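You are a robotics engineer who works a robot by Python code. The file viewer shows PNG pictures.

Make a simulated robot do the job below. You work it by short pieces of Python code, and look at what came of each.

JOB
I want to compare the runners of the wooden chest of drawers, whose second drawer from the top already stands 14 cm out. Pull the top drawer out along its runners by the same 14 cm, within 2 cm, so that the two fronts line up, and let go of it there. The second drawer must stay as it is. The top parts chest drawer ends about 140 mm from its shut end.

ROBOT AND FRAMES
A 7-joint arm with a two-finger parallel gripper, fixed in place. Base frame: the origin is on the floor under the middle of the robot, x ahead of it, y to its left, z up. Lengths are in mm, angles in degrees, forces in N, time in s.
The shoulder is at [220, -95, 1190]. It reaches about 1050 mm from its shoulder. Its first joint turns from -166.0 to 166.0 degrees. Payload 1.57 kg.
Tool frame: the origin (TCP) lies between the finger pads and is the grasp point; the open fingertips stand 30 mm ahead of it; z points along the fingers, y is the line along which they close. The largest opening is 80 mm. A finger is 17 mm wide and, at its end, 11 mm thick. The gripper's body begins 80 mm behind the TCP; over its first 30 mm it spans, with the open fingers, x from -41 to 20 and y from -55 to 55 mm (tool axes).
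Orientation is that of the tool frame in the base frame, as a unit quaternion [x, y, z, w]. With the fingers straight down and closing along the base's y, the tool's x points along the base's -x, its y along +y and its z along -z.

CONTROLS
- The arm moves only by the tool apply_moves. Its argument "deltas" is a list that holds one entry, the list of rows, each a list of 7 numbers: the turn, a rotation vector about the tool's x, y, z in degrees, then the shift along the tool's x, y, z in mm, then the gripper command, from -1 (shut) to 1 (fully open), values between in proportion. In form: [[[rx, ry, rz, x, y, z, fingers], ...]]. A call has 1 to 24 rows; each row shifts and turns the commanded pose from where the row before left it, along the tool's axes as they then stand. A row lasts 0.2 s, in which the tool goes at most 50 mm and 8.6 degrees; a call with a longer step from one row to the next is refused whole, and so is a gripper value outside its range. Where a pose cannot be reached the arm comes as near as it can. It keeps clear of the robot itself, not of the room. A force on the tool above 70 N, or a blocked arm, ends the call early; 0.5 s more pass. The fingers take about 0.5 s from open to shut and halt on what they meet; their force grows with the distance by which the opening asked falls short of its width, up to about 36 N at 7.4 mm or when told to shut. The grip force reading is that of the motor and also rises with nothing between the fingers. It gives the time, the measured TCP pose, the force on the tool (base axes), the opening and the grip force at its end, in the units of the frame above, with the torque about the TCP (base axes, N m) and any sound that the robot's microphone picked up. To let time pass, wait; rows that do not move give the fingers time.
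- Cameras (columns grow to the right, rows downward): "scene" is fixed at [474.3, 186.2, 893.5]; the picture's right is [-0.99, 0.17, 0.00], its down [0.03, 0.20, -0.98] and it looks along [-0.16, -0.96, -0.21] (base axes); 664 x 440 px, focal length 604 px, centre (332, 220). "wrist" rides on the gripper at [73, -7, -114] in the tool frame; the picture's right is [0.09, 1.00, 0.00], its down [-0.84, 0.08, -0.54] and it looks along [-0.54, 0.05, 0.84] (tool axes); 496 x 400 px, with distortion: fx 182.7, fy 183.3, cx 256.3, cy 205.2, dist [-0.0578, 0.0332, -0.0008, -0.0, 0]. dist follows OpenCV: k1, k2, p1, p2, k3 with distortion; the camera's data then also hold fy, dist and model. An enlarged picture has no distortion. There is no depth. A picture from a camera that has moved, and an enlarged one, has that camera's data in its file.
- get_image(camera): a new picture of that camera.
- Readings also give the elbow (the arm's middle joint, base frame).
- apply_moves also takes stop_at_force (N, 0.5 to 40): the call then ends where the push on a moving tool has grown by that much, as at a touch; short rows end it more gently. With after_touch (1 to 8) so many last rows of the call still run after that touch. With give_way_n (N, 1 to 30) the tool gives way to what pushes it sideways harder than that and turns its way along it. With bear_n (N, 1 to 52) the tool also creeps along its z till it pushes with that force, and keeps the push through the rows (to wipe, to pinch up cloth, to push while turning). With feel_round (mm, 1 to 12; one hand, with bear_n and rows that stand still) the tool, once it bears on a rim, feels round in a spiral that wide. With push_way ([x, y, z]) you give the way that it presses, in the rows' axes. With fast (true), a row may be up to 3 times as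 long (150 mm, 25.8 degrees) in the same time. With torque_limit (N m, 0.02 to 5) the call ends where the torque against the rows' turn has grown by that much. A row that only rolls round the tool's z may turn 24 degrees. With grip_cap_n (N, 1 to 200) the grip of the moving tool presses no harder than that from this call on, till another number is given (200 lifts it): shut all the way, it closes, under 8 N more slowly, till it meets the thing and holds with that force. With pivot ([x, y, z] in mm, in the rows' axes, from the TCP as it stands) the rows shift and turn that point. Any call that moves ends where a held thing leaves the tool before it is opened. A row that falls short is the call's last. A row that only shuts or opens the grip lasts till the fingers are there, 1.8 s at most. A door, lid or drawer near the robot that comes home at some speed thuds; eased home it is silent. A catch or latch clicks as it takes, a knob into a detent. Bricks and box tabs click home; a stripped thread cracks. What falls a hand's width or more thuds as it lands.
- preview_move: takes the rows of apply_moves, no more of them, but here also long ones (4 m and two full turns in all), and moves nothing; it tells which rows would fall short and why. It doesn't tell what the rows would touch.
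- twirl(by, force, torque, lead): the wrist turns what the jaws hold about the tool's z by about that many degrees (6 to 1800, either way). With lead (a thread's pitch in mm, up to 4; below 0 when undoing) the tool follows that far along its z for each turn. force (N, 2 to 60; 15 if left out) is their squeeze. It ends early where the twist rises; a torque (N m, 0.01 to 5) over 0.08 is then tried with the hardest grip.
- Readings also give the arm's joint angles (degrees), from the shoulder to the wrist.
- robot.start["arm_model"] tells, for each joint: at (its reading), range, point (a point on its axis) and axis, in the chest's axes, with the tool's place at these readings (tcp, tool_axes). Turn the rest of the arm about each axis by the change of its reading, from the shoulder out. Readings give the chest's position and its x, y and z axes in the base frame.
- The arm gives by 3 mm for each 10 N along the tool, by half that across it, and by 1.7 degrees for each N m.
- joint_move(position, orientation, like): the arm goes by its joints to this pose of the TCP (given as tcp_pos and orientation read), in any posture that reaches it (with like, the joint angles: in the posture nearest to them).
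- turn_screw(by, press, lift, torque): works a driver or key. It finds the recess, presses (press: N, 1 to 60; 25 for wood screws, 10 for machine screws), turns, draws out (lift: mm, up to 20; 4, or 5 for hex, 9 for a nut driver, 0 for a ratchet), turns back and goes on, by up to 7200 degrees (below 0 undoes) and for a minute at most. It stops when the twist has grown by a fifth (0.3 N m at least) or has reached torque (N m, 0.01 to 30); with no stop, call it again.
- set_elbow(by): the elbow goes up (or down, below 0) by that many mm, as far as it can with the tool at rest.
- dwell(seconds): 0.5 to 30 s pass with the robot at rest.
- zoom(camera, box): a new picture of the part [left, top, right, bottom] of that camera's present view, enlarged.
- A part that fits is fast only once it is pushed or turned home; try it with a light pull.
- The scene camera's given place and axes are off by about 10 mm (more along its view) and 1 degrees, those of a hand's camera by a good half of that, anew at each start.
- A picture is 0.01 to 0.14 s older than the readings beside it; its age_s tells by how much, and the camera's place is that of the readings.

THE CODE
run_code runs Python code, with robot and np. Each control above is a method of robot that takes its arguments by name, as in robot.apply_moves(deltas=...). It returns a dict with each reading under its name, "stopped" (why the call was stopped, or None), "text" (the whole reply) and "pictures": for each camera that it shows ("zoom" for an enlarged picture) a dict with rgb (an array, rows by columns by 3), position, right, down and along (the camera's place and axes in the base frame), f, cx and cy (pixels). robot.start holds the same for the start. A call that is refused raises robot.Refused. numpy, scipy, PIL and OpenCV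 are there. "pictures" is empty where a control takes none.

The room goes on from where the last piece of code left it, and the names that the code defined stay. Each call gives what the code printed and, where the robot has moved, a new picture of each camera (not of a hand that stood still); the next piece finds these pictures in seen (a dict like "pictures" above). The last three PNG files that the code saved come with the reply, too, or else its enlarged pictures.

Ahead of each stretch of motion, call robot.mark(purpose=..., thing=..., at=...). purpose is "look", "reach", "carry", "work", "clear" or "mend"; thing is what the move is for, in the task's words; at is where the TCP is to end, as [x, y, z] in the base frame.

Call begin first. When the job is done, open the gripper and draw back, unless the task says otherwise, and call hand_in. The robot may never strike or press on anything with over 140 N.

Request:
begin()

```text
The code runs in /workdir/runs/start0.
clock: 0.0
tcp_pos: [66.8, -471.3, 881.2]
orientation: [0.0, 1.0, 0.001, -0.001]
force: [-0.7, 0.1, 0.0]
wrist_torque: [0.03, 0.0, 0.02]
opening: 80.0
finger_force: 0.1
joint angles: [122.2, 42.6, 11.3, 131.7, -54.0, 11.3, -65.9]
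elbow: [57.8, -372.7, 1484.8]
chest position: [219.9, -1.4, 1189.4]
chest axes: [[1.0, 0.0, -0.0004], [0.0, 1.0, 0.0015], [0.0004, -0.0015, 1.0]]
at 0 s; pictures: scene, wrist
```

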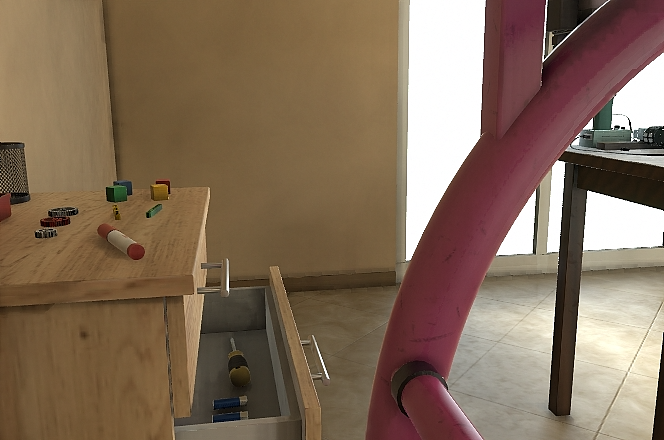

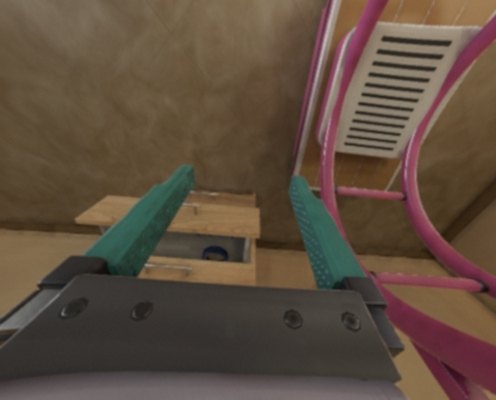

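```python
import json
s=robot.start
for k,v in s.items():
    if k not in('pictures',): print(k, v)
for c,p in s['pictures'].items():
    print(c,{k:(v if k!='rgb' else v.shape) for k,v in p.items()})
from PIL import Image
Image.fromarray(s['pictures']['scene']['rgb']).resize((1328,880),Image.LANCZOS).save('a.png')
Image.fromarray(s['pictures']['wrist']['rgb']).resize((1488,1200),Image.LANCZOS).save('b.png')
```

```text
stopped None
text clock: 0.0
tcp_pos: [66.8, -471.3, 881.2]
orientation: [0.0, 1.0, 0.001, -0.001]
force: [-0.7, 0.1, 0.0]
wrist_torque: [0.03, 0.0, 0.02]
opening: 80.0
finger_force: 0.1
joint angles: [122.2, 42.6, 11.3, 131.7, -54.0, 11.3, -65.9]
elbow: [57.8, -372.7, 1484.8]
chest position: [219.9, -1.4, 1189.4]
chest axes: [[1.0, 0.0, -0.0004], [0.0, 1.0, 0.0015], [0.0004, -0.0015, 1.0]]
clock 0.0
tcp_pos [66.8, -471.3, 881.2]
orientation [0.0, 1.0, 0.001, -0.001]
force [-0.7, 0.1, 0.0]
wrist_torque [0.03, 0.0, 0.02]
opening 80.0
finger_force 0.1
joint angles [122.2, 42.6, 11.3, 131.7, -54.0, 11.3, -65.9]
elbow [57.8, -372.7, 1484.8]
chest position [219.9, -1.4, 1189.4]
chest axes [[1.0, 0.0, -0.0004], [0.0, 1.0, 0.0015], [0.0004, -0.0015, 1.0]]
arm_model {'at': [122.18, 42.59, 11.32, 131.68, -53.95, 11.34, -65.94], 'range': [[-164.0, 164.0], [-84.0, 118.0], [-147.0, 147.0], [2.0, 147.0], [-164.0, 164.0], [-164.0, 164.0], [-172.0, 172.0]], 'point': [[-0.4, -93.4, -149.3], [-0.5, -93.2, 0.7], [-47.5, -167.7, 96.8], [-166.1, -370.6, 294.1], [-173.4, -426.4, 177.1], [-153.3, -467.1, -81.0], [-153.3, -467.3, -151.0]], 'axis': [[0.0004, -0.0015, -1.0], [0.8463, -0.5326, 0.0012], [-0.3607, -0.5716, 0.737], [0.9068, -0.3997, 0.1339], [0.077, -0.1552, -0.9849], [0.7907, 0.3512, -0.5014], [-0.0001, -0.0031, -1.0]], 'slides': [False, False, False, False, False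, False, False], 'tcp': [-153.3, -467.8, -306.0], 'tool_axes': [[-1.0, 0.0002, 0.0001], [0.0002, 1.0, -0.0031], [-0.0001, -0.0031, -1.0]]}
scene {'position': array([474.3, 186.2, 893.5]), 'right': array([-0.9858,  0.1678,  0.    ]), 'down': array([ 0.0347,  0.2039, -0.9784]), 'along': array([-0.1642, -0.9645, -0.2068]), 'f': 604.4, 'cx': 332.0, 'cy': 220.0, 'age_s': 0.101, 'rgb': (440, 664, 3)}
wrist {'position': array([  -6.7, -478.7,  996.9]), 'right': array([-9.290e-02,  9.957e-01, -7.000e-04]), 'down': array([0.8367, 0.0784, 0.542 ]), 'along': array([ 0.5397,  0.0498, -0.8404]), 'f': 182.7, 'cx': 256.3, 'cy': 205.2, 'fy': 183.3, 'dist': array([-0.0578,  0.0332, -0.0008, -0.    ,  0.    ]), 'model': 'radial', 'age_s': 0.02, 'rgb': (400, 496, 3)}
at 0 s; pictures: a.png, b.png
```

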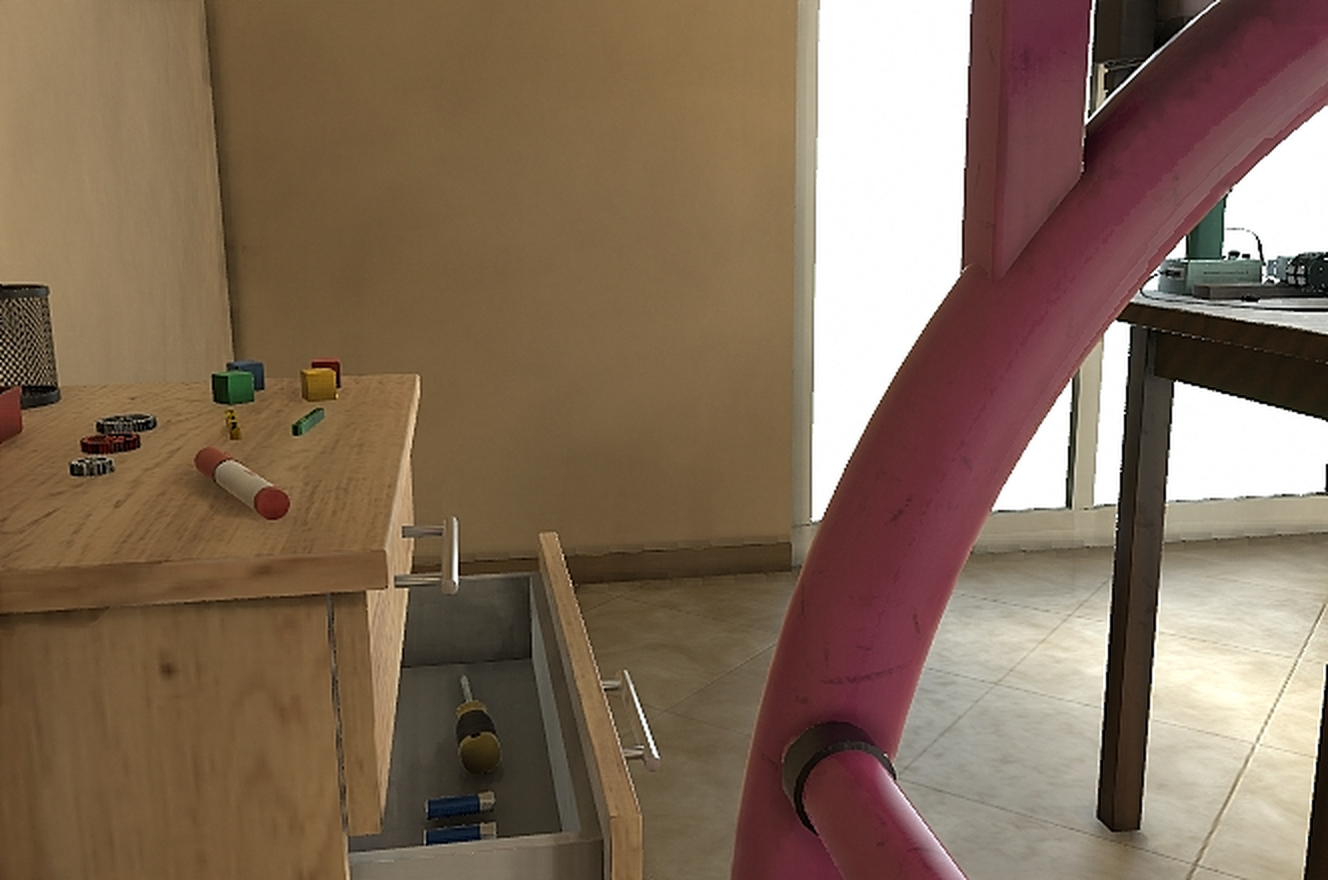

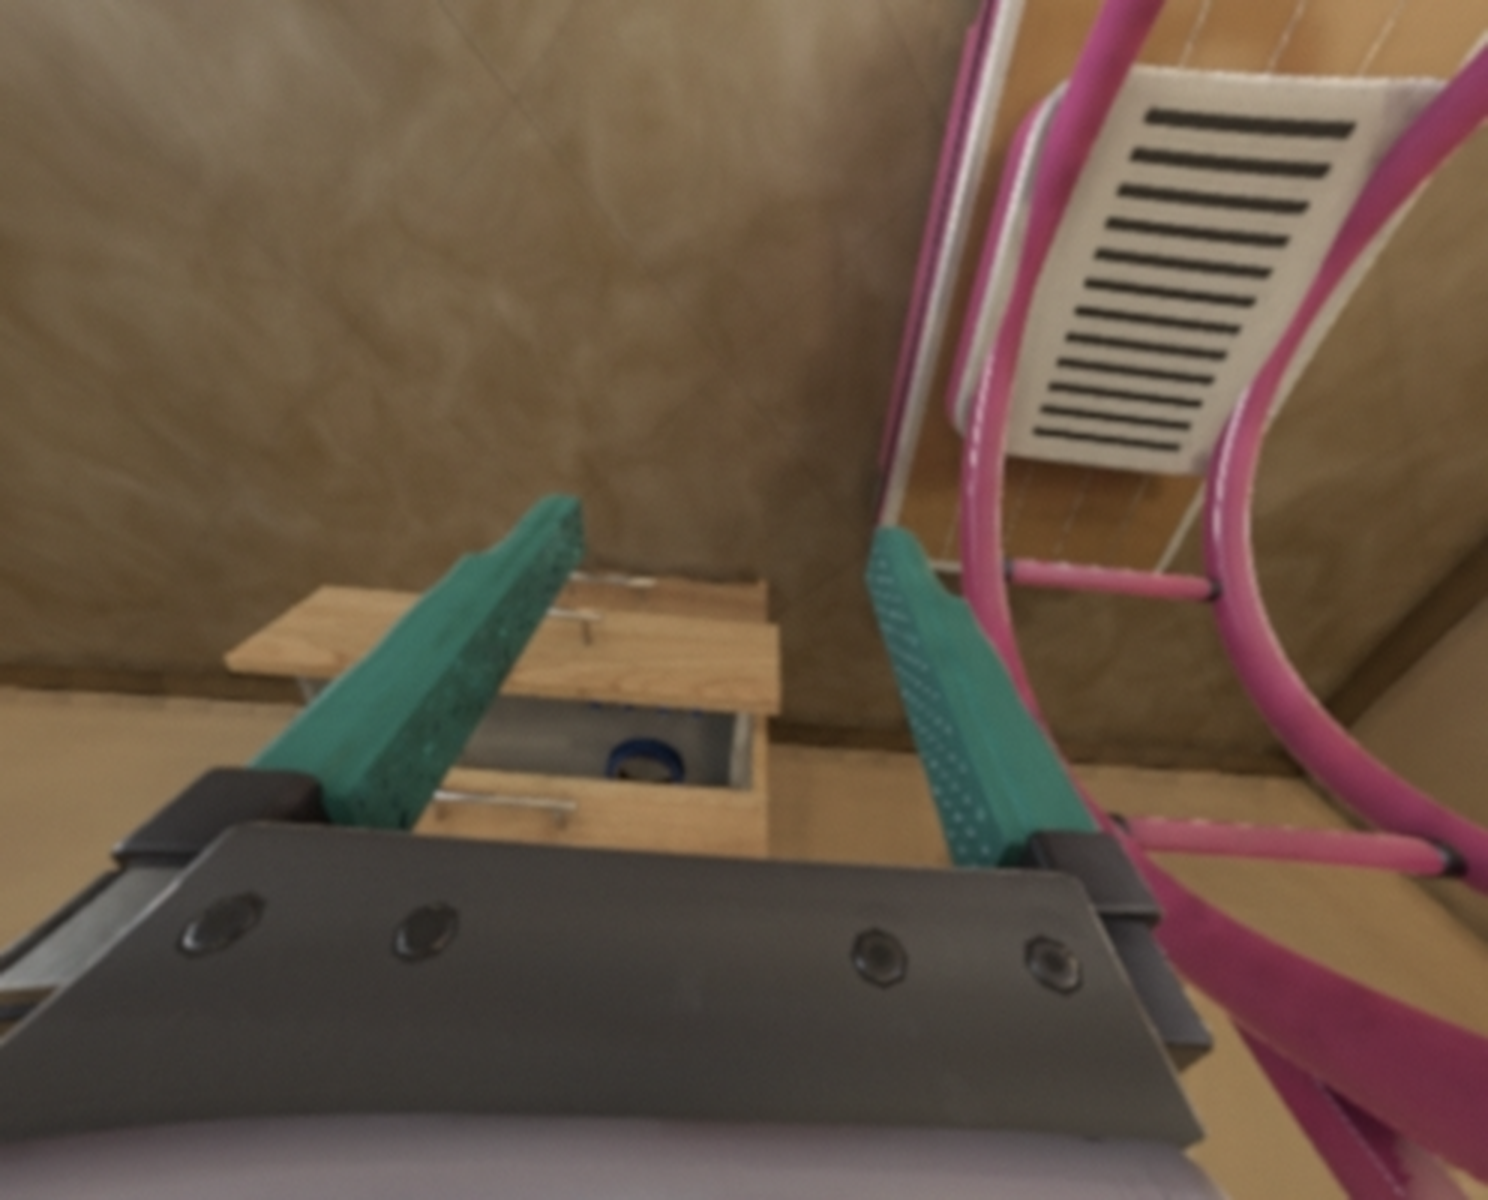

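```python
z1=robot.zoom(camera='scene',box=[170,230,280,320])['pictures']['zoom']
z2=robot.zoom(camera='wrist',box=[125,180,275,300])['pictures']['zoom']
z3=robot.zoom(camera='scene',box=[150,250,360,440])['pictures']['zoom']
for z in (z1,z2,z3): print({k:(v if k!='rgb' else v.shape) for k,v in z.items()})
Image.fromarray(z1['rgb']).save('a.png');Image.fromarray(z2['rgb']).save('b.png');Image.fromarray(z3['rgb']).save('c.png')
```

```text
{'position': array([474.3, 186.2, 893.5]), 'right': array([-0.9858,  0.1678,  0.    ]), 'down': array([ 0.0347,  0.2039, -0.9784]), 'along': array([-0.1642, -0.9645, -0.2068]), 'f': 2955.1, 'cx': 855.1, 'cy': -48.9, 'age_s': 0.101, 'rgb': (440, 664, 3)}
{'position': array([  -6.7, -478.7,  996.9]), 'right': array([-9.290e-02,  9.957e-01, -7.000e-04]), 'down': array([0.8367, 0.0784, 0.542 ]), 'along': array([ 0.5397,  0.0498, -0.8404]), 'f': 587.4, 'cx': 434.2, 'cy': 82.1, 'age_s': 0.02, 'rgb': (394, 496, 3)}
{'position': array([474.3, 186.2, 893.5]), 'right': array([-0.9858,  0.1678,  0.    ]), 'down': array([ 0.0347,  0.2039, -0.9784]), 'along': array([-0.1642, -0.9645, -0.2068]), 'f': 1399.8, 'cx': 510.3, 'cy': -69.5, 'age_s': 0.101, 'rgb': (440, 664, 3)}
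at 0 s; pictures: a.png, b.png, c.png
```

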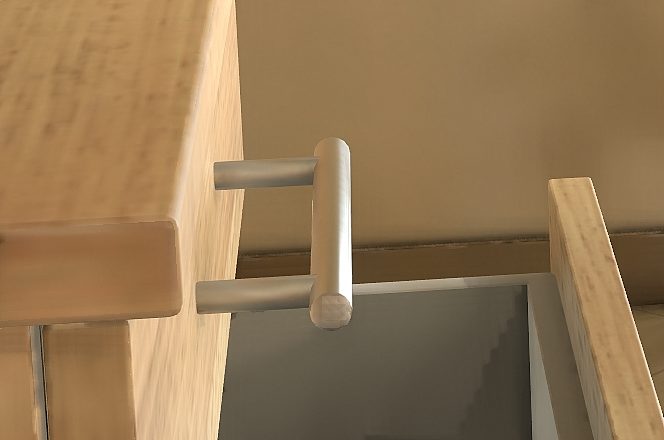

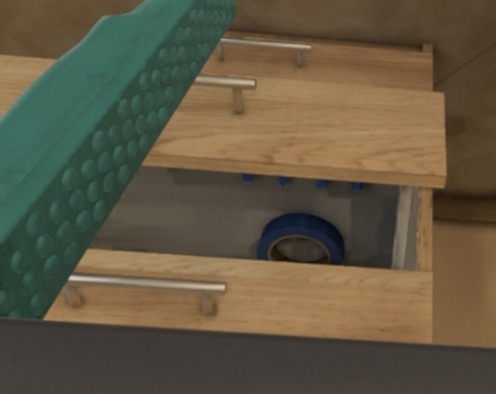

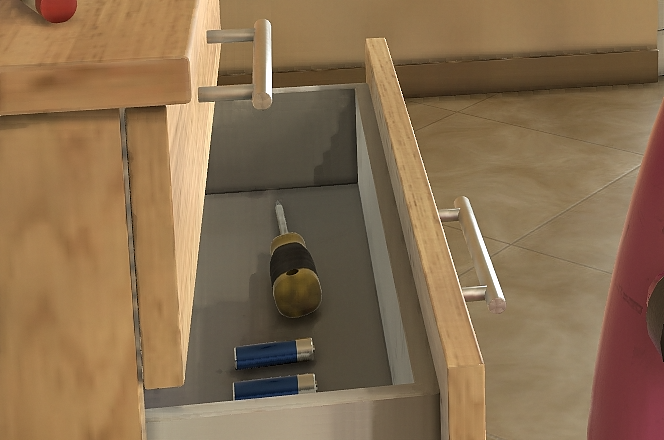

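```python
def ray(p,u,v):
    d=p['along']+p['right']*(u-p['cx'])/p['f']+p['down']*(v-p['cy'])/p.get('fy',p['f'])
    return np.array(p['position'],float),d/np.linalg.norm(d)
def tri(*rs):
    A=np.zeros((3,3));b=np.zeros(3)
    for o,d in rs:
        M=np.eye(3)-np.outer(d,d);A+=M;b+=M@o
    X=np.linalg.solve(A,b)
    return X.round(1),[round(float(np.linalg.norm(np.cross(X-o,d))),1) for o,d in rs]
def proj(p,X):
    d=np.array(X)-p['position'];z=d@p['along']
    return np.array([p['cx']+p['f']*(d@p['right'])/z,p['cy']+p.get('fy',p['f'])*(d@p['down'])/z])
print('top near end',tri(ray(z1,331,312),ray(z2,226,287)))
print('top near post base',tri(ray(z1,197,297),ray(z2,208,310)))
print('top far post base',tri(ray(z1,215,175),ray(z2,74,301)))
print('top near post top',tri(ray(z1,331,291),ray(z2,207,286)))
print('top far post top',tri(ray(z1,332,171),ray(z2,66,279)))
print('2nd near end',tri(ray(z3,497,305),ray(z2,255,83)))
print('2nd front top near outer',tri(ray(z3,484,365),ray(z2,446,176)))
print('2nd front top near inner',tri(ray(z3,447,367),ray(z2,445,187)))
print('top front bottom near outer',tri(ray(z3,184,386),ray(z2,432,271)))
```

```text
top near end (array([ 488.7, -636.4,  619.7]), [3.4, 3.4])
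top near post base (array([ 527.3, -658.3,  619.2]), [3.5, 3.5])
top far post base (array([ 527.4, -791.4,  617.9]), [3.3, 3.3])
top near post top (array([ 488.7, -654.7,  619.9]), [3.4, 3.4])
top far post top (array([ 489.4, -788.6,  619.4]), [4.7, 4.7])
2nd near end (array([ 345.3, -635.3,  473.5]), [2.8, 2.8])
2nd front top near outer (array([ 386. , -428.3,  550.2]), [4.4, 4.4])
2nd front top near inner (array([ 402.9, -428.3,  549.8]), [3.0, 3.0])
top front bottom near outer (array([ 527.3, -429.9,  552.1]), [4.3, 4.3])
at 0 s; pictures: none, as the robot has not moved
```

```python
from scipy.spatial.transform import Rotation as R, Slerp
def toolR(tilt,sgn):
    t=np.radians(tilt)
    z=np.array([np.cos(t),0,-np.sin(t)]); y=sgn*np.array([np.sin(t),0,np.cos(t)]); x=np.cross(y,z)
    return R.from_matrix(np.c_[x,y,z])
def rows_from(p0,R0,poses):
    rows=[];p=np.array(p0,float);Rr=R0
    for (q,Rq,g) in poses:
        rv=(Rr.inv()*Rq).as_rotvec(degrees=True); d=Rr.inv().apply(np.array(q)-p)
        rows.append([*map(float,rv),*map(float,d),float(g)]);p=np.array(q,float);Rr=Rq
    return rows
p0=np.array(s['tcp_pos']);R0=R.from_quat(s['orientation'])
bar=np.array([489,-722,619.5])
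for tilt in (30,40):
  for sgn in (1,-1):
    Rg=toolR(tilt,sgn); zt=Rg.apply([0,0,1])
    g=bar-12*zt; pre=g-70*zt
    rows=rows_from(p0,R0,[(pre,Rg,0),(g,Rg,0),(g+[-140,0,0],Rg,0),(g+[-140,0,0]-80*zt,Rg,0)])
    print(tilt,sgn,Rg.apply([1,0,0]).round(2),np.degrees((R0.inv()*Rg).magnitude()))
    try:
        r=robot.preview_move(deltas=[rows]);print(r['text'])
    except robot.Refused as e: print('ref',e)
sc=s['pictures']['scene']
o,d=ray(sc,560,413);print('table leg',o+d*(-o[2]/d[2]))
for (u,v) in [(192,276),(193,294)]:
    o,d=ray(sc,u,v);print('top corner',o+d*((-415-o[1])/d[1]))
```

```text
30 1 [0. 1. 0.] 104.4776009480101
every row is in reach
30 -1 [ 0. -1.  0.] 104.58005912376848
every row is in reach
40 1 [0. 1. 0.] 100.28868079958207
every row is in reach
40 -1 [ 0. -1.  0.] 100.37786845820774
every row is in reach
table leg [ -429.12709066 -1252.56475697     0.        ]
top corner [ 515.43575042 -415.          711.85165092]
top corner [ 515.33548572 -415.          692.76265728]
at 0 s; pictures: scene, wrist
```

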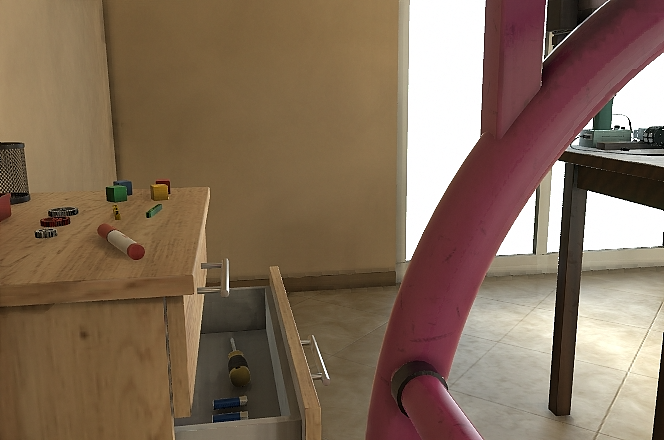

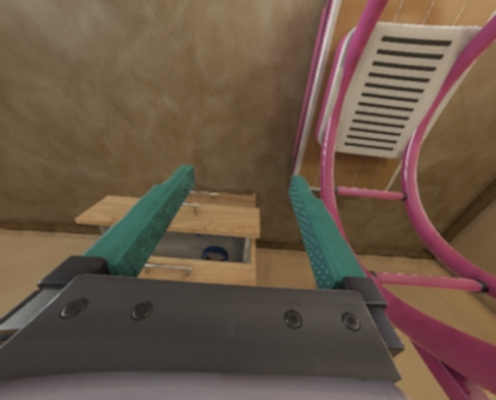

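```python
am=s['arm_model'];Cp=np.array(s['chest position']);Ca=np.array(s['chest axes']).T
at=np.array(am['at']);P=np.array(am['point']);A=np.array(am['axis']);A/=np.linalg.norm(A,axis=1)[:,None];rng=np.array(am['range'])
def fk(q):
    Rm=np.eye(3);t=np.zeros(3);pts=[];axs=[]
    for i in range(7):
        pts.append(Rm@P[i]+t);axs.append(Rm@A[i])
        Ri=R.from_rotvec(A[i]*np.radians(q[i]-at[i])).as_matrix()
        t=t+Rm@(P[i]-Ri@P[i]);Rm=Rm@Ri
    tcp=Rm@np.array(am['tcp'])+t;Rt=Rm@np.array(am['tool_axes']).T
    return Ca@tcp+Cp,R.from_matrix(Ca@Rt),np.array(pts)@Ca.T+Cp,np.array(axs)@Ca.T
def ik(q,p,Rq):
    q=q.copy()
    for _ in range(60):
        t,Rt,pts,axs=fk(q)
        e=np.r_[(p-t)/300,(Rq*Rt.inv()).as_rotvec()]
        if np.linalg.norm(e)<1e-4:break
        J=np.r_[np.cross(axs,t-pts).T/300,axs.T]
        q+=np.degrees(J.T@np.linalg.solve(J@J.T+1e-3*np.eye(6),e));q=np.clip(q,rng[:,0],rng[:,1])
    t,Rt,pts,axs=fk(q);J=np.r_[np.cross(axs,t-pts).T/300,axs.T]
    return q,np.linalg.svd(J)[1][-1]
print(fk(at)[0])
np.set_printoptions(suppress=True,linewidth=150)
for tilt in (25,35):
  for sgn in (1,-1):
    Rg=toolR(tilt,sgn); zt=Rg.apply([0,0,1]); g=bar-12*zt; pre=g-70*zt
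    q=at.copy();sl=Slerp([0,1],R.concatenate([R0,Rg]));print(tilt,sgn)
    for i,u in enumerate(np.linspace(0,1,21)):
        q,sv=ik(q,p0+(pre-p0)*u,sl(u))
        if i%5==0:print('  ',q.round(0),round(sv,2))
    for pp in (g,g+[-70,0,0],g+[-140,0,0],g+[-140,0,0]-80*zt):
        q,sv=ik(q,pp,Rg);print('  *',q.round(0),round(sv,2),fk(q)[2][[3,5,6]].round(0).tolist())
```

```text
[  66.4776  -468.741    882.75962]
25 1
   [122.  43.  12. 131. -54.  12. -66.] 0.19
   [127.  60.  28. 114. -39.  33. -68.] 0.37
   [126.  77.  35.  96. -27.  45. -65.] 0.39
   [122.  94.  42.  76. -16.  52. -59.] 0.35
   [115. 110.  50.  54.  -5.  56. -52.] 0.27
  * [107. 115.  52.  46.  -4.  55. -52.] 0.23 [[141.0, -471.0, 983.0], [274.0, -722.0, 720.0], [338.0, -722.0, 690.0]]
  * [113. 114.  50.  47.  -6.  60. -55.] 0.23 [[100.0, -463.0, 989.0], [204.0, -722.0, 720.0], [268.0, -722.0, 690.0]]
  * [117. 114.  48.  45.  -9.  67. -59.] 0.22 [[70.0, -453.0, 991.0], [134.0, -722.0, 720.0], [198.0, -722.0, 690.0]]
  * [124. 109.  45.  49. -11.  72. -60.] 0.23 [[21.0, -445.0, 1021.0], [62.0, -722.0, 753.0], [125.0, -722.0, 724.0]]
25 -1
   [122.  43.  12. 131. -54.  12. -66.] 0.19
   [119.  54.  14. 126. -59.  -8. -69.] 0.14
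   [124.  70.  25. 114. -80. -14. -69.] 0.08
   [ 116.   84.   24.   92. -106.  -34.  -51.] 0.25
   [ 104.  103.   26.   54. -116.  -64.  -36.] 0.26
  * [  97.  108.   27.   46. -115.  -63.  -35.] 0.22 [[187.0, -496.0, 1022.0], [274.0, -722.0, 720.0], [338.0, -722.0, 690.0]]
  * [ 103.  107.   25.   47. -116.  -67.  -34.] 0.22 [[145.0, -492.0, 1026.0], [204.0, -722.0, 720.0], [268.0, -722.0, 690.0]]
  * [ 108.  108.   24.   45. -118.  -74.  -32.] 0.21 [[109.0, -483.0, 1023.0], [134.0, -722.0, 720.0], [198.0, -722.0, 690.0]]
  * [ 114.  103.   22.   49. -119.  -78.  -30.] 0.23 [[63.0, -479.0, 1055.0], [62.0, -722.0, 753.0], [125.0, -722.0, 724.0]]
35 1
   [122.  43.  12. 131. -54.  12. -66.] 0.19
   [125.  58.  26. 116. -39.  30. -64.] 0.35
   [123.  73.  33.  99. -27.  39. -58.] 0.39
   [119.  88.  39.  82. -16.  43. -50.] 0.37
   [113. 103.  46.  63.  -5.  44. -41.] 0.31
  * [106. 109.  48.  54.  -4.  43. -41.] 0.27 [[138.0, -490.0, 1023.0], [295.0, -722.0, 755.0], [352.0, -722.0, 715.0]]
  * [112. 108.  46.  56.  -7.  48. -45.] 0.28 [[94.0, -480.0, 1029.0], [225.0, -722.0, 755.0], [282.0, -722.0, 715.0]]
  * [117. 107.  44.  55.  -9.  54. -49.] 0.27 [[58.0, -468.0, 1032.0], [155.0, -722.0, 755.0], [212.0, -722.0, 715.0]]
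  * [124. 101.  42.  61. -10.  57. -50.] 0.29 [[9.0, -459.0, 1074.0], [89.0, -722.0, 801.0], [147.0, -722.0, 761.0]]
35 -1
   [122.  43.  12. 131. -54.  12. -66.] 0.19
   [118.  53.  14. 126. -59.  -5. -69.] 0.14
   [122.  68.  26. 115. -78.  -6. -73.] 0.06
   [ 112.   79.   22.   95. -108.  -27.  -49.] 0.22
   [ 101.   95.   22.   63. -118.  -53.  -38.] 0.28
  * [  95.  101.   23.   54. -117.  -52.  -36.] 0.25 [[200.0, -513.0, 1068.0], [295.0, -722.0, 755.0], [352.0, -722.0, 715.0]]
  * [ 101.  101.   21.   56. -118.  -56.  -37.] 0.26 [[157.0, -510.0, 1073.0], [225.0, -722.0, 755.0], [282.0, -722.0, 715.0]]
  * [ 106.  101.   19.   55. -120.  -61.  -36.] 0.26 [[118.0, -503.0, 1073.0], [155.0, -722.0, 755.0], [212.0, -722.0, 715.0]]
  * [ 111.   94.   17.   61. -120.  -65.  -36.] 0.28 [[74.0, -500.0, 1119.0], [89.0, -722.0, 801.0], [147.0, -722.0, 761.0]]
at 0 s; pictures: none, as the robot has not moved
```

```python
Rg=toolR(32,1); zt=Rg.apply([0,0,1]); g=bar-12*zt; pre=g-55*zt
sl=Slerp([0,1],R.concatenate([R0,Rg]))
N=20;poses=[]
c1=pre-110*zt
for i in range(1,N+1):
    t=i/N;u=t*t*(3-2*t)
    p=(1-u)**2*p0+2*u*(1-u)*c1+u*u*pre
    poses.append((p,sl(u),1-u))
rows=rows_from(p0,R0,poses)
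print(np.linalg.norm(np.array(rows)[:,:3],axis=1).max(),np.linalg.norm(np.array(rows)[:,3:6],axis=1).max(),pre)
pv=robot.preview_move(deltas=[rows])['text'];print(pv)
if 'every row is in reach' in pv:
    robot.mark(purpose='reach',thing='top drawer handle',at=pre.round(1).tolist())
    r=robot.apply_moves(deltas=[rows]);print(r['text'])
    za=robot.zoom(camera='scene',box=[170,200,320,310])['pictures']['zoom']
    Image.fromarray(za['rgb']).save('a.png')
```

```text
7.743658415706125 43.021569347719385 [ 432.18077756 -722.          655.0045907 ]
every row is in reach
clock: 5.0
tcp_pos: [431.5, -721.8, 658.7]
orientation: [0.619, 0.619, 0.34, 0.345]
force: [1.1, -0.1, 0.2]
wrist_torque: [0.01, -0.01, -0.01]
opening: 42.0
finger_force: 0.0
joint angles: [113.1, 105.6, 47.4, 61.3, -3.7, 45.3, -45.2]
elbow: [85.7, -486.3, 1046.3]
joints allow a turn about the tool's z of: [260.0, -150.0]
chest position: [220.4, -2.0, 1189.2]
chest axes: [[1.0, 0.0, -0.0005], [0.0, 1.0, 0.002], [0.0005, -0.002, 1.0]]
at 5 s; pictures: scene, wrist, a.png
```

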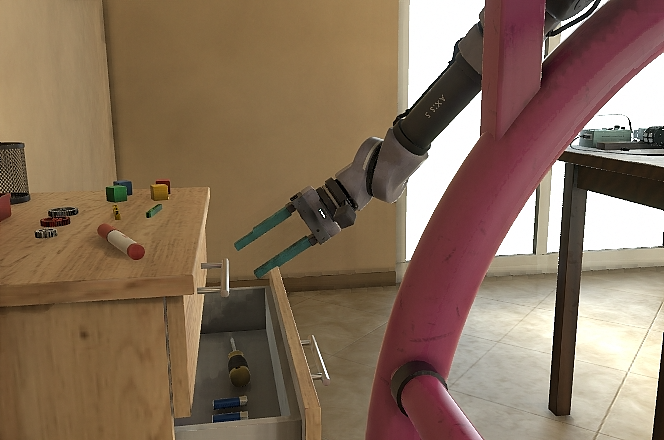

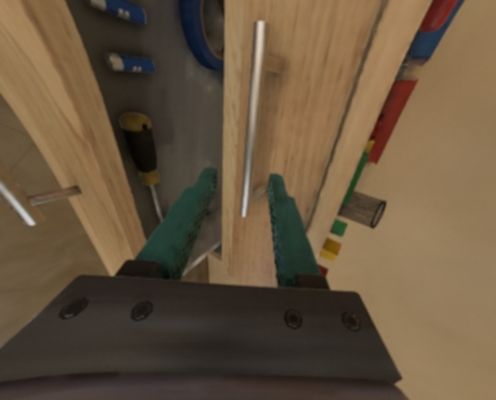

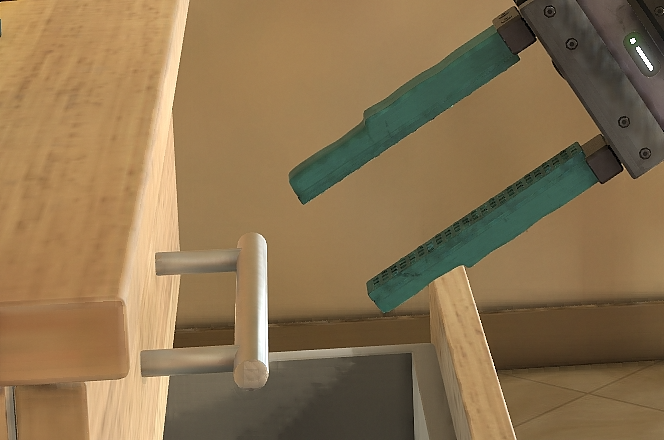

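```python
from PIL import ImageDraw
zb=robot.zoom(camera='wrist',box=[150,5,350,235])['pictures']['zoom']
print({k:(v if k!='rgb' else v.shape) for k,v in zb.items()})
tp=np.array(r['tcp_pos']);Rt=R.from_quat(r['orientation'])
def draw(p,pts,name,k=2):
    im=Image.fromarray(p['rgb']);im=im.resize((im.width*k,im.height*k),Image.LANCZOS);d=ImageDraw.Draw(im)
    for X in pts:
        u,v=proj(p,X)*k;d.ellipse([u-3,v-3,u+3,v+3],outline='red')
    im.save(name)
pts=[tp+Rt.apply([a,b*21,30]) for a in(-8.5,8.5) for b in (-1,1)]+[[488.7,-636.4,619.7],[488.7,-807,619.7],bar]
draw(za,pts,'a.png');draw(zb,pts,'b.png')
```

```text
{'position': array([ 331.8, -648.7,  712.6]), 'right': array([0.5297, 0.0971, 0.8426]), 'down': array([-0.4184, -0.8342,  0.3591]), 'along': array([ 0.7379, -0.5428, -0.4012]), 'f': 308.5, 'cx': 258.9, 'cy': 343.0, 'age_s': 0.036, 'rgb': (394, 496, 3)}
at 5 s; pictures: a.png, b.png
```

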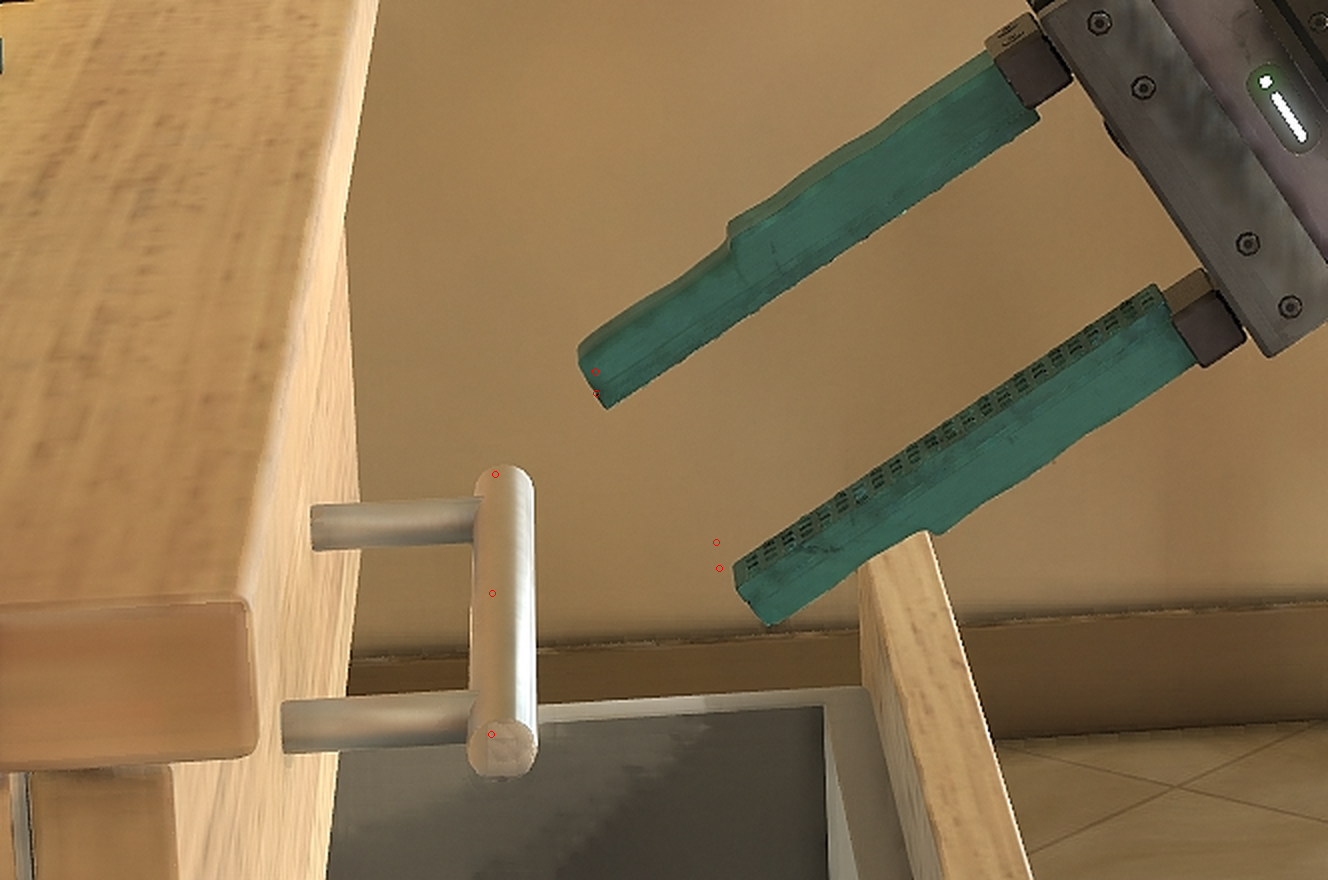

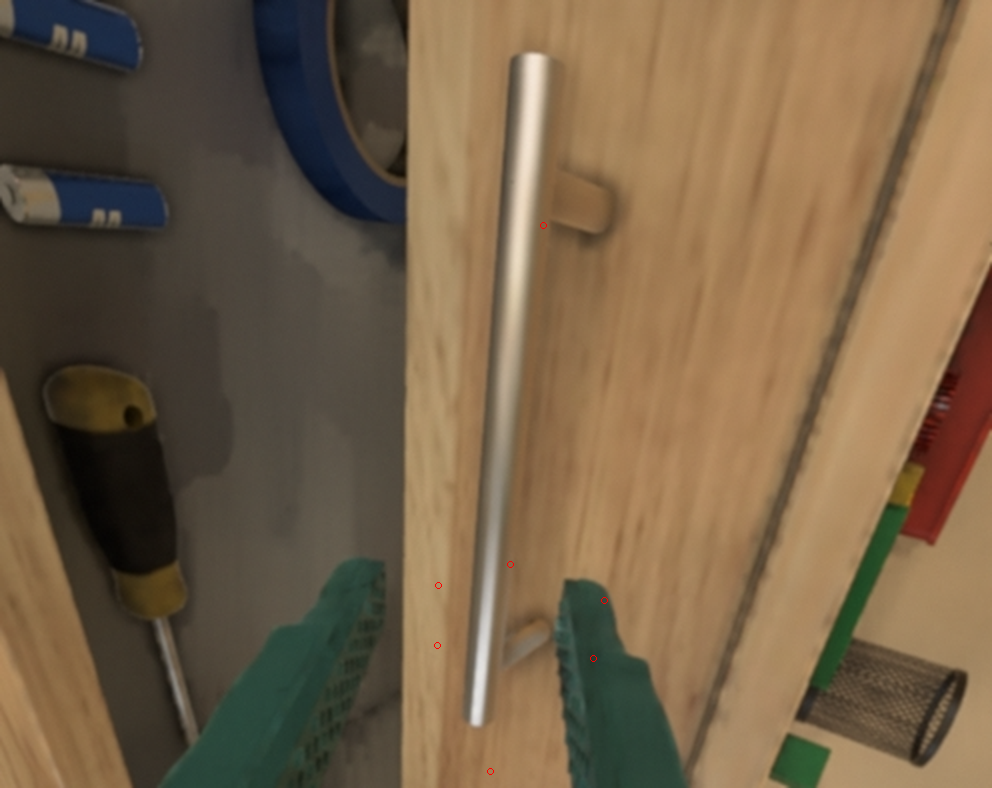

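```python
from scipy.optimize import least_squares
def camfix(p,dp,dr,Rtool=None):
    q=dict(p)
    if Rtool is not None: dp=Rtool.apply(dp);dr=Rtool.apply(dr)
    Rr=R.from_rotvec(dr,degrees=True);q['position']=p['position']+dp
    for k in('right','down','along'):q[k]=Rr.apply(p[k])
    return q
def model(x):
    c=x[12:15];yaw=np.radians(x[15]);L,S,D,out,dz,W,Ht,Hb=x[16:24]
    e=np.array([-np.sin(yaw),np.cos(yaw),0]);n=np.array([np.cos(yaw),np.sin(yaw),0]);Z=np.array([0,0,1.])
    c2=c-out*n-dz*Z
    return dict(ne=c+L*e,fe=c-L*e,npb=c+S*e+D*n,fpb=c-S*e+D*n,npt=c+S*e,fpt=c-S*e,ne2=c2+L*e,f2=c2+D*n+W*e+Ht*Z,f1=c+D*n+W*e-Hb*Z,f2far=c2+D*n-W*e+Ht*Z,fe2=c2-L*e)
def res(x):
    m=model(x)
    S1,S3,SA=[camfix(p,x[0:3],x[3:6]) for p in (z1,z3,za)]
    W0=camfix(z2,x[6:9],x[9:12],R0);W1=camfix(zb,x[6:9],x[9:12],Rt)
    ft=lambda a,b:tp+Rt.apply([a,b*21,30])
    ob=[(S1,m['ne'],331,312,3),(S1,m['fe'],332,155,3),(S1,m['npb'],197,297,3),(S1,m['fpb'],215,175,3),(S1,m['f2far'],590,178,3),
        (S3,m['ne2'],497,305,2),(S3,m['fe2'],462,203,2),(S3,m['f2'],484,365,2),(S3,m['f1'],184,386,2),
        (W0,m['ne'],226,287,2),(W0,m['npb'],208,310,2),(W0,m['fpb'],74,301,2),(W0,m['ne2'],255,83,2),(W0,m['f2'],446,176,2),(W0,m['f1'],432,271,2),
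        (W1,m['ne'],268,28,2),(W1,m['fe'],238.5,361,2),(W1,m['npb'],298,104,3),(W1,m['fpb'],271,315,3),
        (W1,ft(7,-1),192,281,4),(W1,ft(7,1),283,290,4),
        (SA,ft(7,1),303,204,3),(SA,ft(7,-1),368,294,3),(SA,ft(-7,-1),367,283,3)]
    e=[(proj(p,X)-[u,v])/sg for p,X,u,v,sg in ob]
    return np.r_[np.concatenate(e),x[0:3]/10,x[3:6]/1,x[6:9]/6,x[9:12]/0.7]
x0=np.r_[np.zeros(12),489,-700,620,0,82,64,38,140,145,290,75,68]
f=least_squares(res,x0);X=f.x
sd=np.sqrt(np.diag(np.linalg.inv(f.jac.T@f.jac)))
print(X.round(1));print(sd.round(1));print(f.fun.round(1))
print('bar in tool',Rt.inv().apply(X[12:15]-tp))
```

```text
[   2.9    0.4   -3.6   -0.5   -0.5   -0.2   -7.7   11.     4.1   -0.1   -0.1   -0.6  489.1 -701.7  626.7   -0.1   84.2   64.2   37.9  138.8  143.4
  286.7   72.8   66.9]
[7.1 5.9 4.4 0.2 0.5 0.4 1.7 1.3 2.6 0.4 0.3 0.3 0.9 1.5 1.  0.4 1.1 1.  0.7 1.5 1.8 2.  1.4 1.5]
[ 0.3 -0.1  0.4 -0.4 -0.1  0.3 -0.   0.4  0.1 -0.2  0.   0.3 -0.5 -0.1  0.2 -0.1 -0.3 -0.  -0.3 -0.1  0.1  0.1  0.4  0.3 -0.1  0.6  0.1 -0.7 -0.1
 -0.2  0.2 -0.  -0.1 -0.2  0.5  0.2 -0.6  0.5  0.4  0.1 -0.5 -0.   0.6  0.6 -0.3 -0.5 -0.5 -0.3  0.3  0.  -0.4 -0.5 -0.5 -0.2 -1.3  1.8  0.7 -0.2
 -0.1 -0.9]
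bar in tool [20.49559765  3.55966995 65.72417226]
at 5 s; pictures: none, as the robot has not moved
```

```python
barc=X[12:15].copy()
dT=Rt.inv().apply(barc-tp)-[0,0,11]
N=6;prev=np.zeros(3);rows=[]
for i in range(1,N+1):
    t=i/N;u=t*t*(3-2*t);w=1-(1-u)**2
    p=np.array([dT[0]*w,dT[1]*w,dT[2]*u]);rows.append([0,0,0,*map(float,p-prev),float(-0.2*min(1,i/3))]);prev=p
robot.mark(purpose='reach',thing='top drawer handle',at=(tp+Rt.apply(dT)).round(1).tolist())
r=robot.apply_moves(deltas=[rows]);print(r['text'])
zc=robot.zoom(camera='scene',box=[170,220,290,320])['pictures']['zoom']
Image.fromarray(zc['rgb']).save('a.png')
```

```text
clock: 6.5
tcp_pos: [481.7, -701.1, 632.4]
orientation: [0.618, 0.619, 0.341, 0.343]
force: [0.4, 0.2, 0.0]
wrist_torque: [0.0, 0.04, -0.01]
opening: 32.3
finger_force: 0.0
joint angles: [109.5, 108.8, 48.5, 60.8, -1.9, 40.5, -44.6]
elbow: [113.2, -486.4, 1024.5]
joints allow a turn about the tool's z of: [250.0, -140.0]
chest position: [220.5, -2.0, 1189.2]
chest axes: [[1.0, 0.0, -0.0006], [0.0, 1.0, 0.002], [0.0006, -0.002, 1.0]]
at 7 s; pictures: scene, wrist, a.png
```

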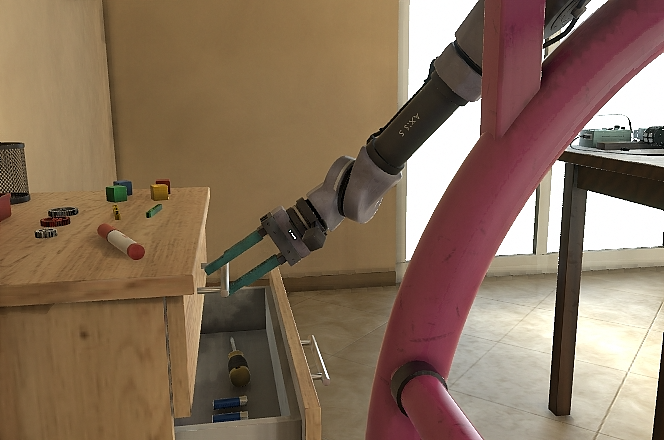

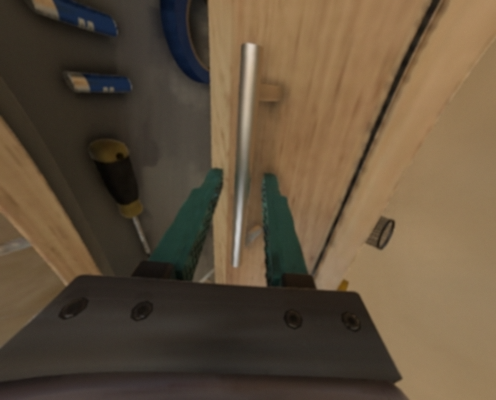

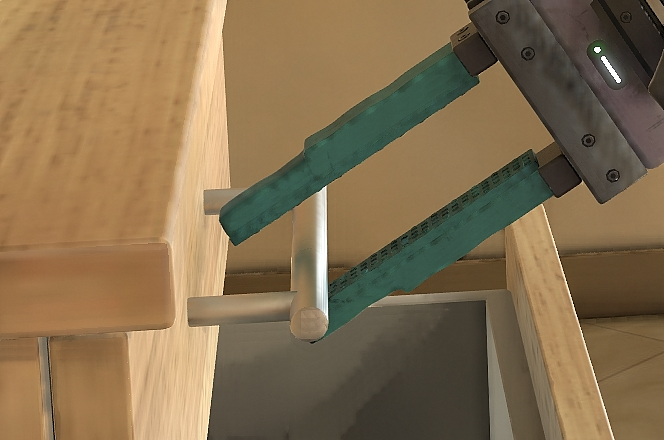

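```python
r=robot.apply_moves(deltas=[[[0,0,0,0,0,0,-1]]]);print(r['text'])
zd=robot.zoom(camera='scene',box=[150,250,360,440])['pictures']['zoom']
Image.fromarray(zd['rgb']).save('a.png')
```

```text
clock: 7.3
tcp_pos: [481.8, -700.7, 632.7]
orientation: [0.619, 0.619, 0.342, 0.342]
force: [0.7, -1.1, 2.2]
mean force: [0.28, -0.01, 1.17]
wrist_torque: [0.04, 0.01, 0.08]
opening: 11.4
finger_force: 35.9
joint angles: [109.5, 108.8, 48.5, 60.9, -1.8, 40.4, -44.5]
elbow: [114.3, -484.3, 1027.2]
joints allow a turn about the tool's z of: [250.0, -140.0]
chest position: [220.5, -1.9, 1189.2]
chest axes: [[1.0, 0.0001, -0.0006], [0.0, 1.0, 0.0019], [0.0006, -0.0019, 1.0]]
at 7 s; pictures: scene, wrist, a.png
```

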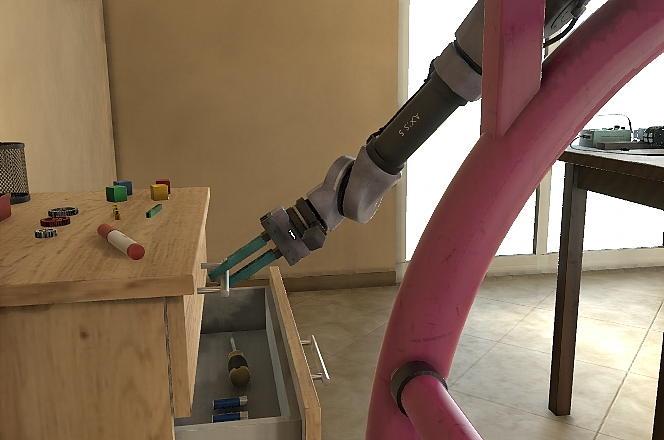

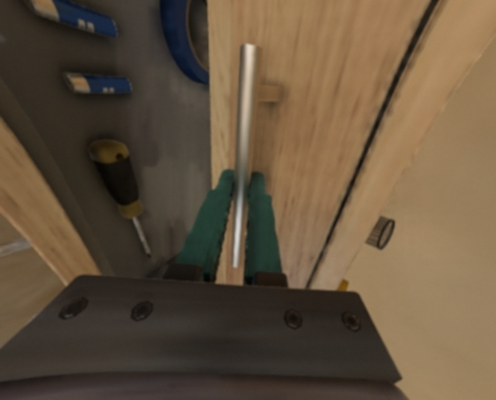

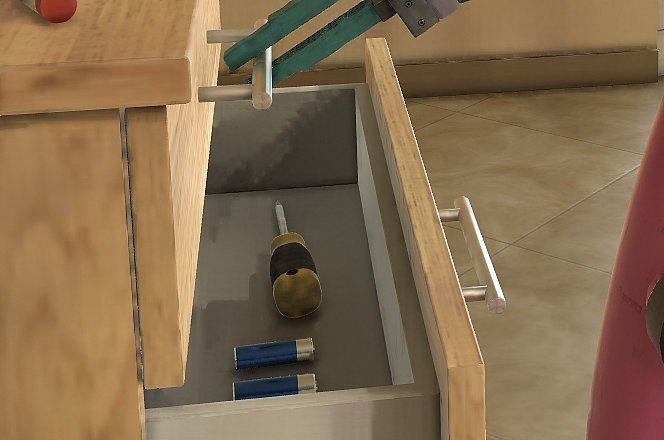

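```python
pg=np.array(r['tcp_pos']);Rh=R.from_quat(r['orientation'])
dT=Rh.inv().apply([-140,0,0])
w=np.array([.25,.6]+[1]*14+[.6,.25]);w/=w.sum()
rows=[[0,0,0,*map(float,dT*k),-1] for k in w]
robot.mark(purpose='work',thing='top drawer',at=(pg+[-140,0,0]).round(1).tolist())
r=robot.apply_moves(deltas=[rows],give_way_n=8,stop_at_force=30);print(r['text'])
print(np.array(r['tcp_pos'])-pg)
ze=robot.zoom(camera='scene',box=[150,250,360,440])['pictures']['zoom']
Image.fromarray(ze['rgb']).save('a.png')
```

```text
clock: 13.4
tcp_pos: [346.1, -700.6, 631.3]
orientation: [0.617, 0.619, 0.344, 0.344]
force: [9.5, -1.0, 2.7]
wrist_torque: [0.16, -0.08, 0.13]
opening: 11.4
finger_force: 36.2
joint angles: [120.2, 106.8, 43.7, 60.7, -5.5, 51.8, -52.1]
elbow: [37.3, -459.8, 1036.2]
joints allow a turn about the tool's z of: [260.0, -140.0]
chest position: [220.5, -1.9, 1189.2]
chest axes: [[1.0, 0.0001, -0.0006], [-0.0001, 1.0, 0.002], [0.0006, -0.002, 1.0]]
[-135.7    0.1   -1.4]
at 13 s; pictures: scene, wrist, a.png
```

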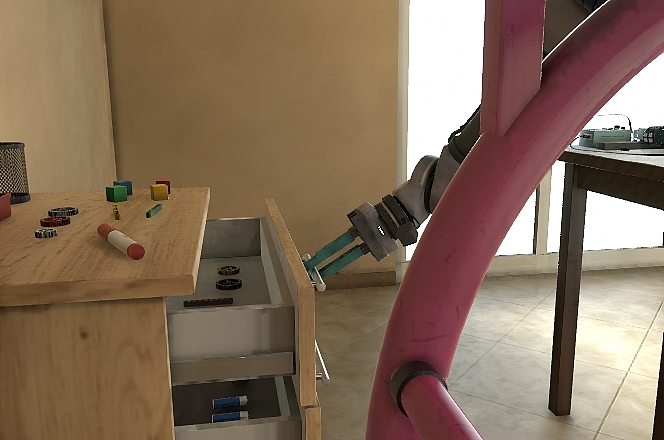

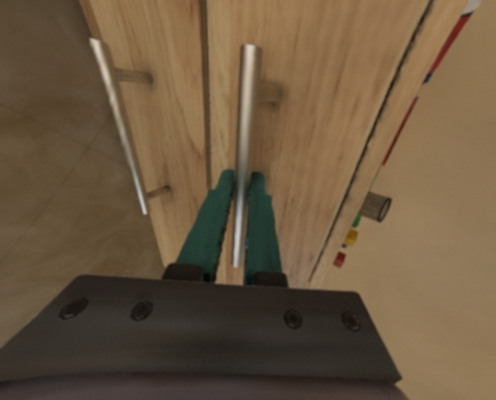

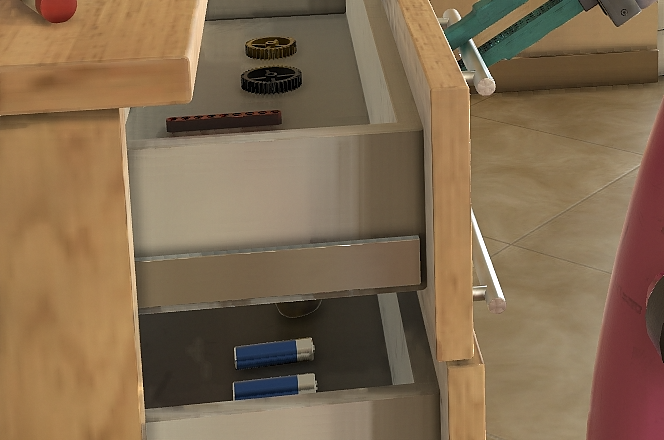

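```python
pe=np.array(r['tcp_pos']);Rh=R.from_quat(r['orientation'])
robot.mark(purpose='clear',thing='top drawer handle',at=(pe+Rh.apply([0,0,-110])).round(1).tolist())
rows=[[0,0,0,0,0,0,-0.2]]+[[0,0,0,0,0,-d,gv] for d,gv in zip([6,16,24,26,22,12,4],[-0.2,-0.2,0.2,0.6,1,1,1])]
r=robot.apply_moves(deltas=[rows]);print(r['text'])
zf=robot.zoom(camera='scene',box=[150,250,360,440])['pictures']['zoom']
Image.fromarray(zf['rgb']).save('a.png')
```

```text
clock: 16.7
tcp_pos: [247.9, -700.9, 688.7]
orientation: [0.619, 0.617, 0.343, 0.344]
force: [-0.5, -0.2, 0.9]
wrist_torque: [0.0, 0.03, 0.01]
opening: 80.2
finger_force: 0.1
joint angles: [128.4, 99.0, 40.7, 66.3, -7.2, 58.4, -54.5]
elbow: [-21.3, -443.6, 1091.4]
joints allow a turn about the tool's z of: [270.0, -140.0]
chest position: [220.3, -1.9, 1189.2]
chest axes: [[1.0, 0.0, -0.0004], [0.0, 1.0, 0.0019], [0.0004, -0.0019, 1.0]]
at 17 s; pictures: scene, wrist, a.png
```

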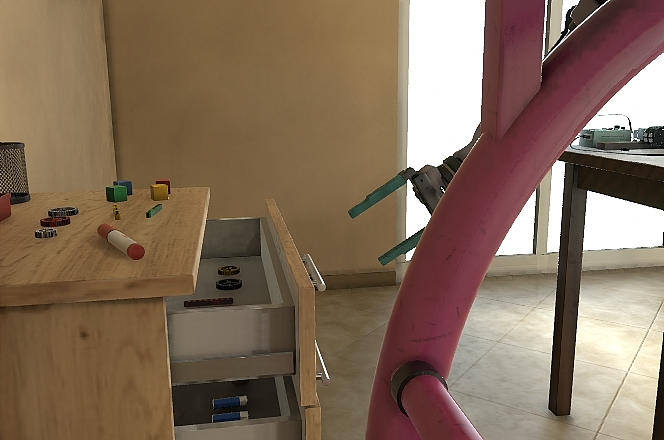

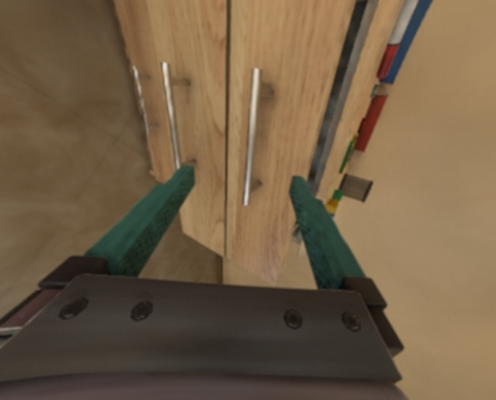

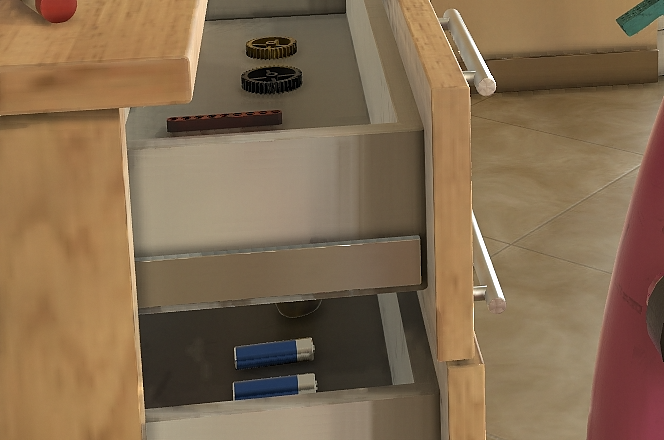

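Request:
hand_in()

```text
Handed in.
```

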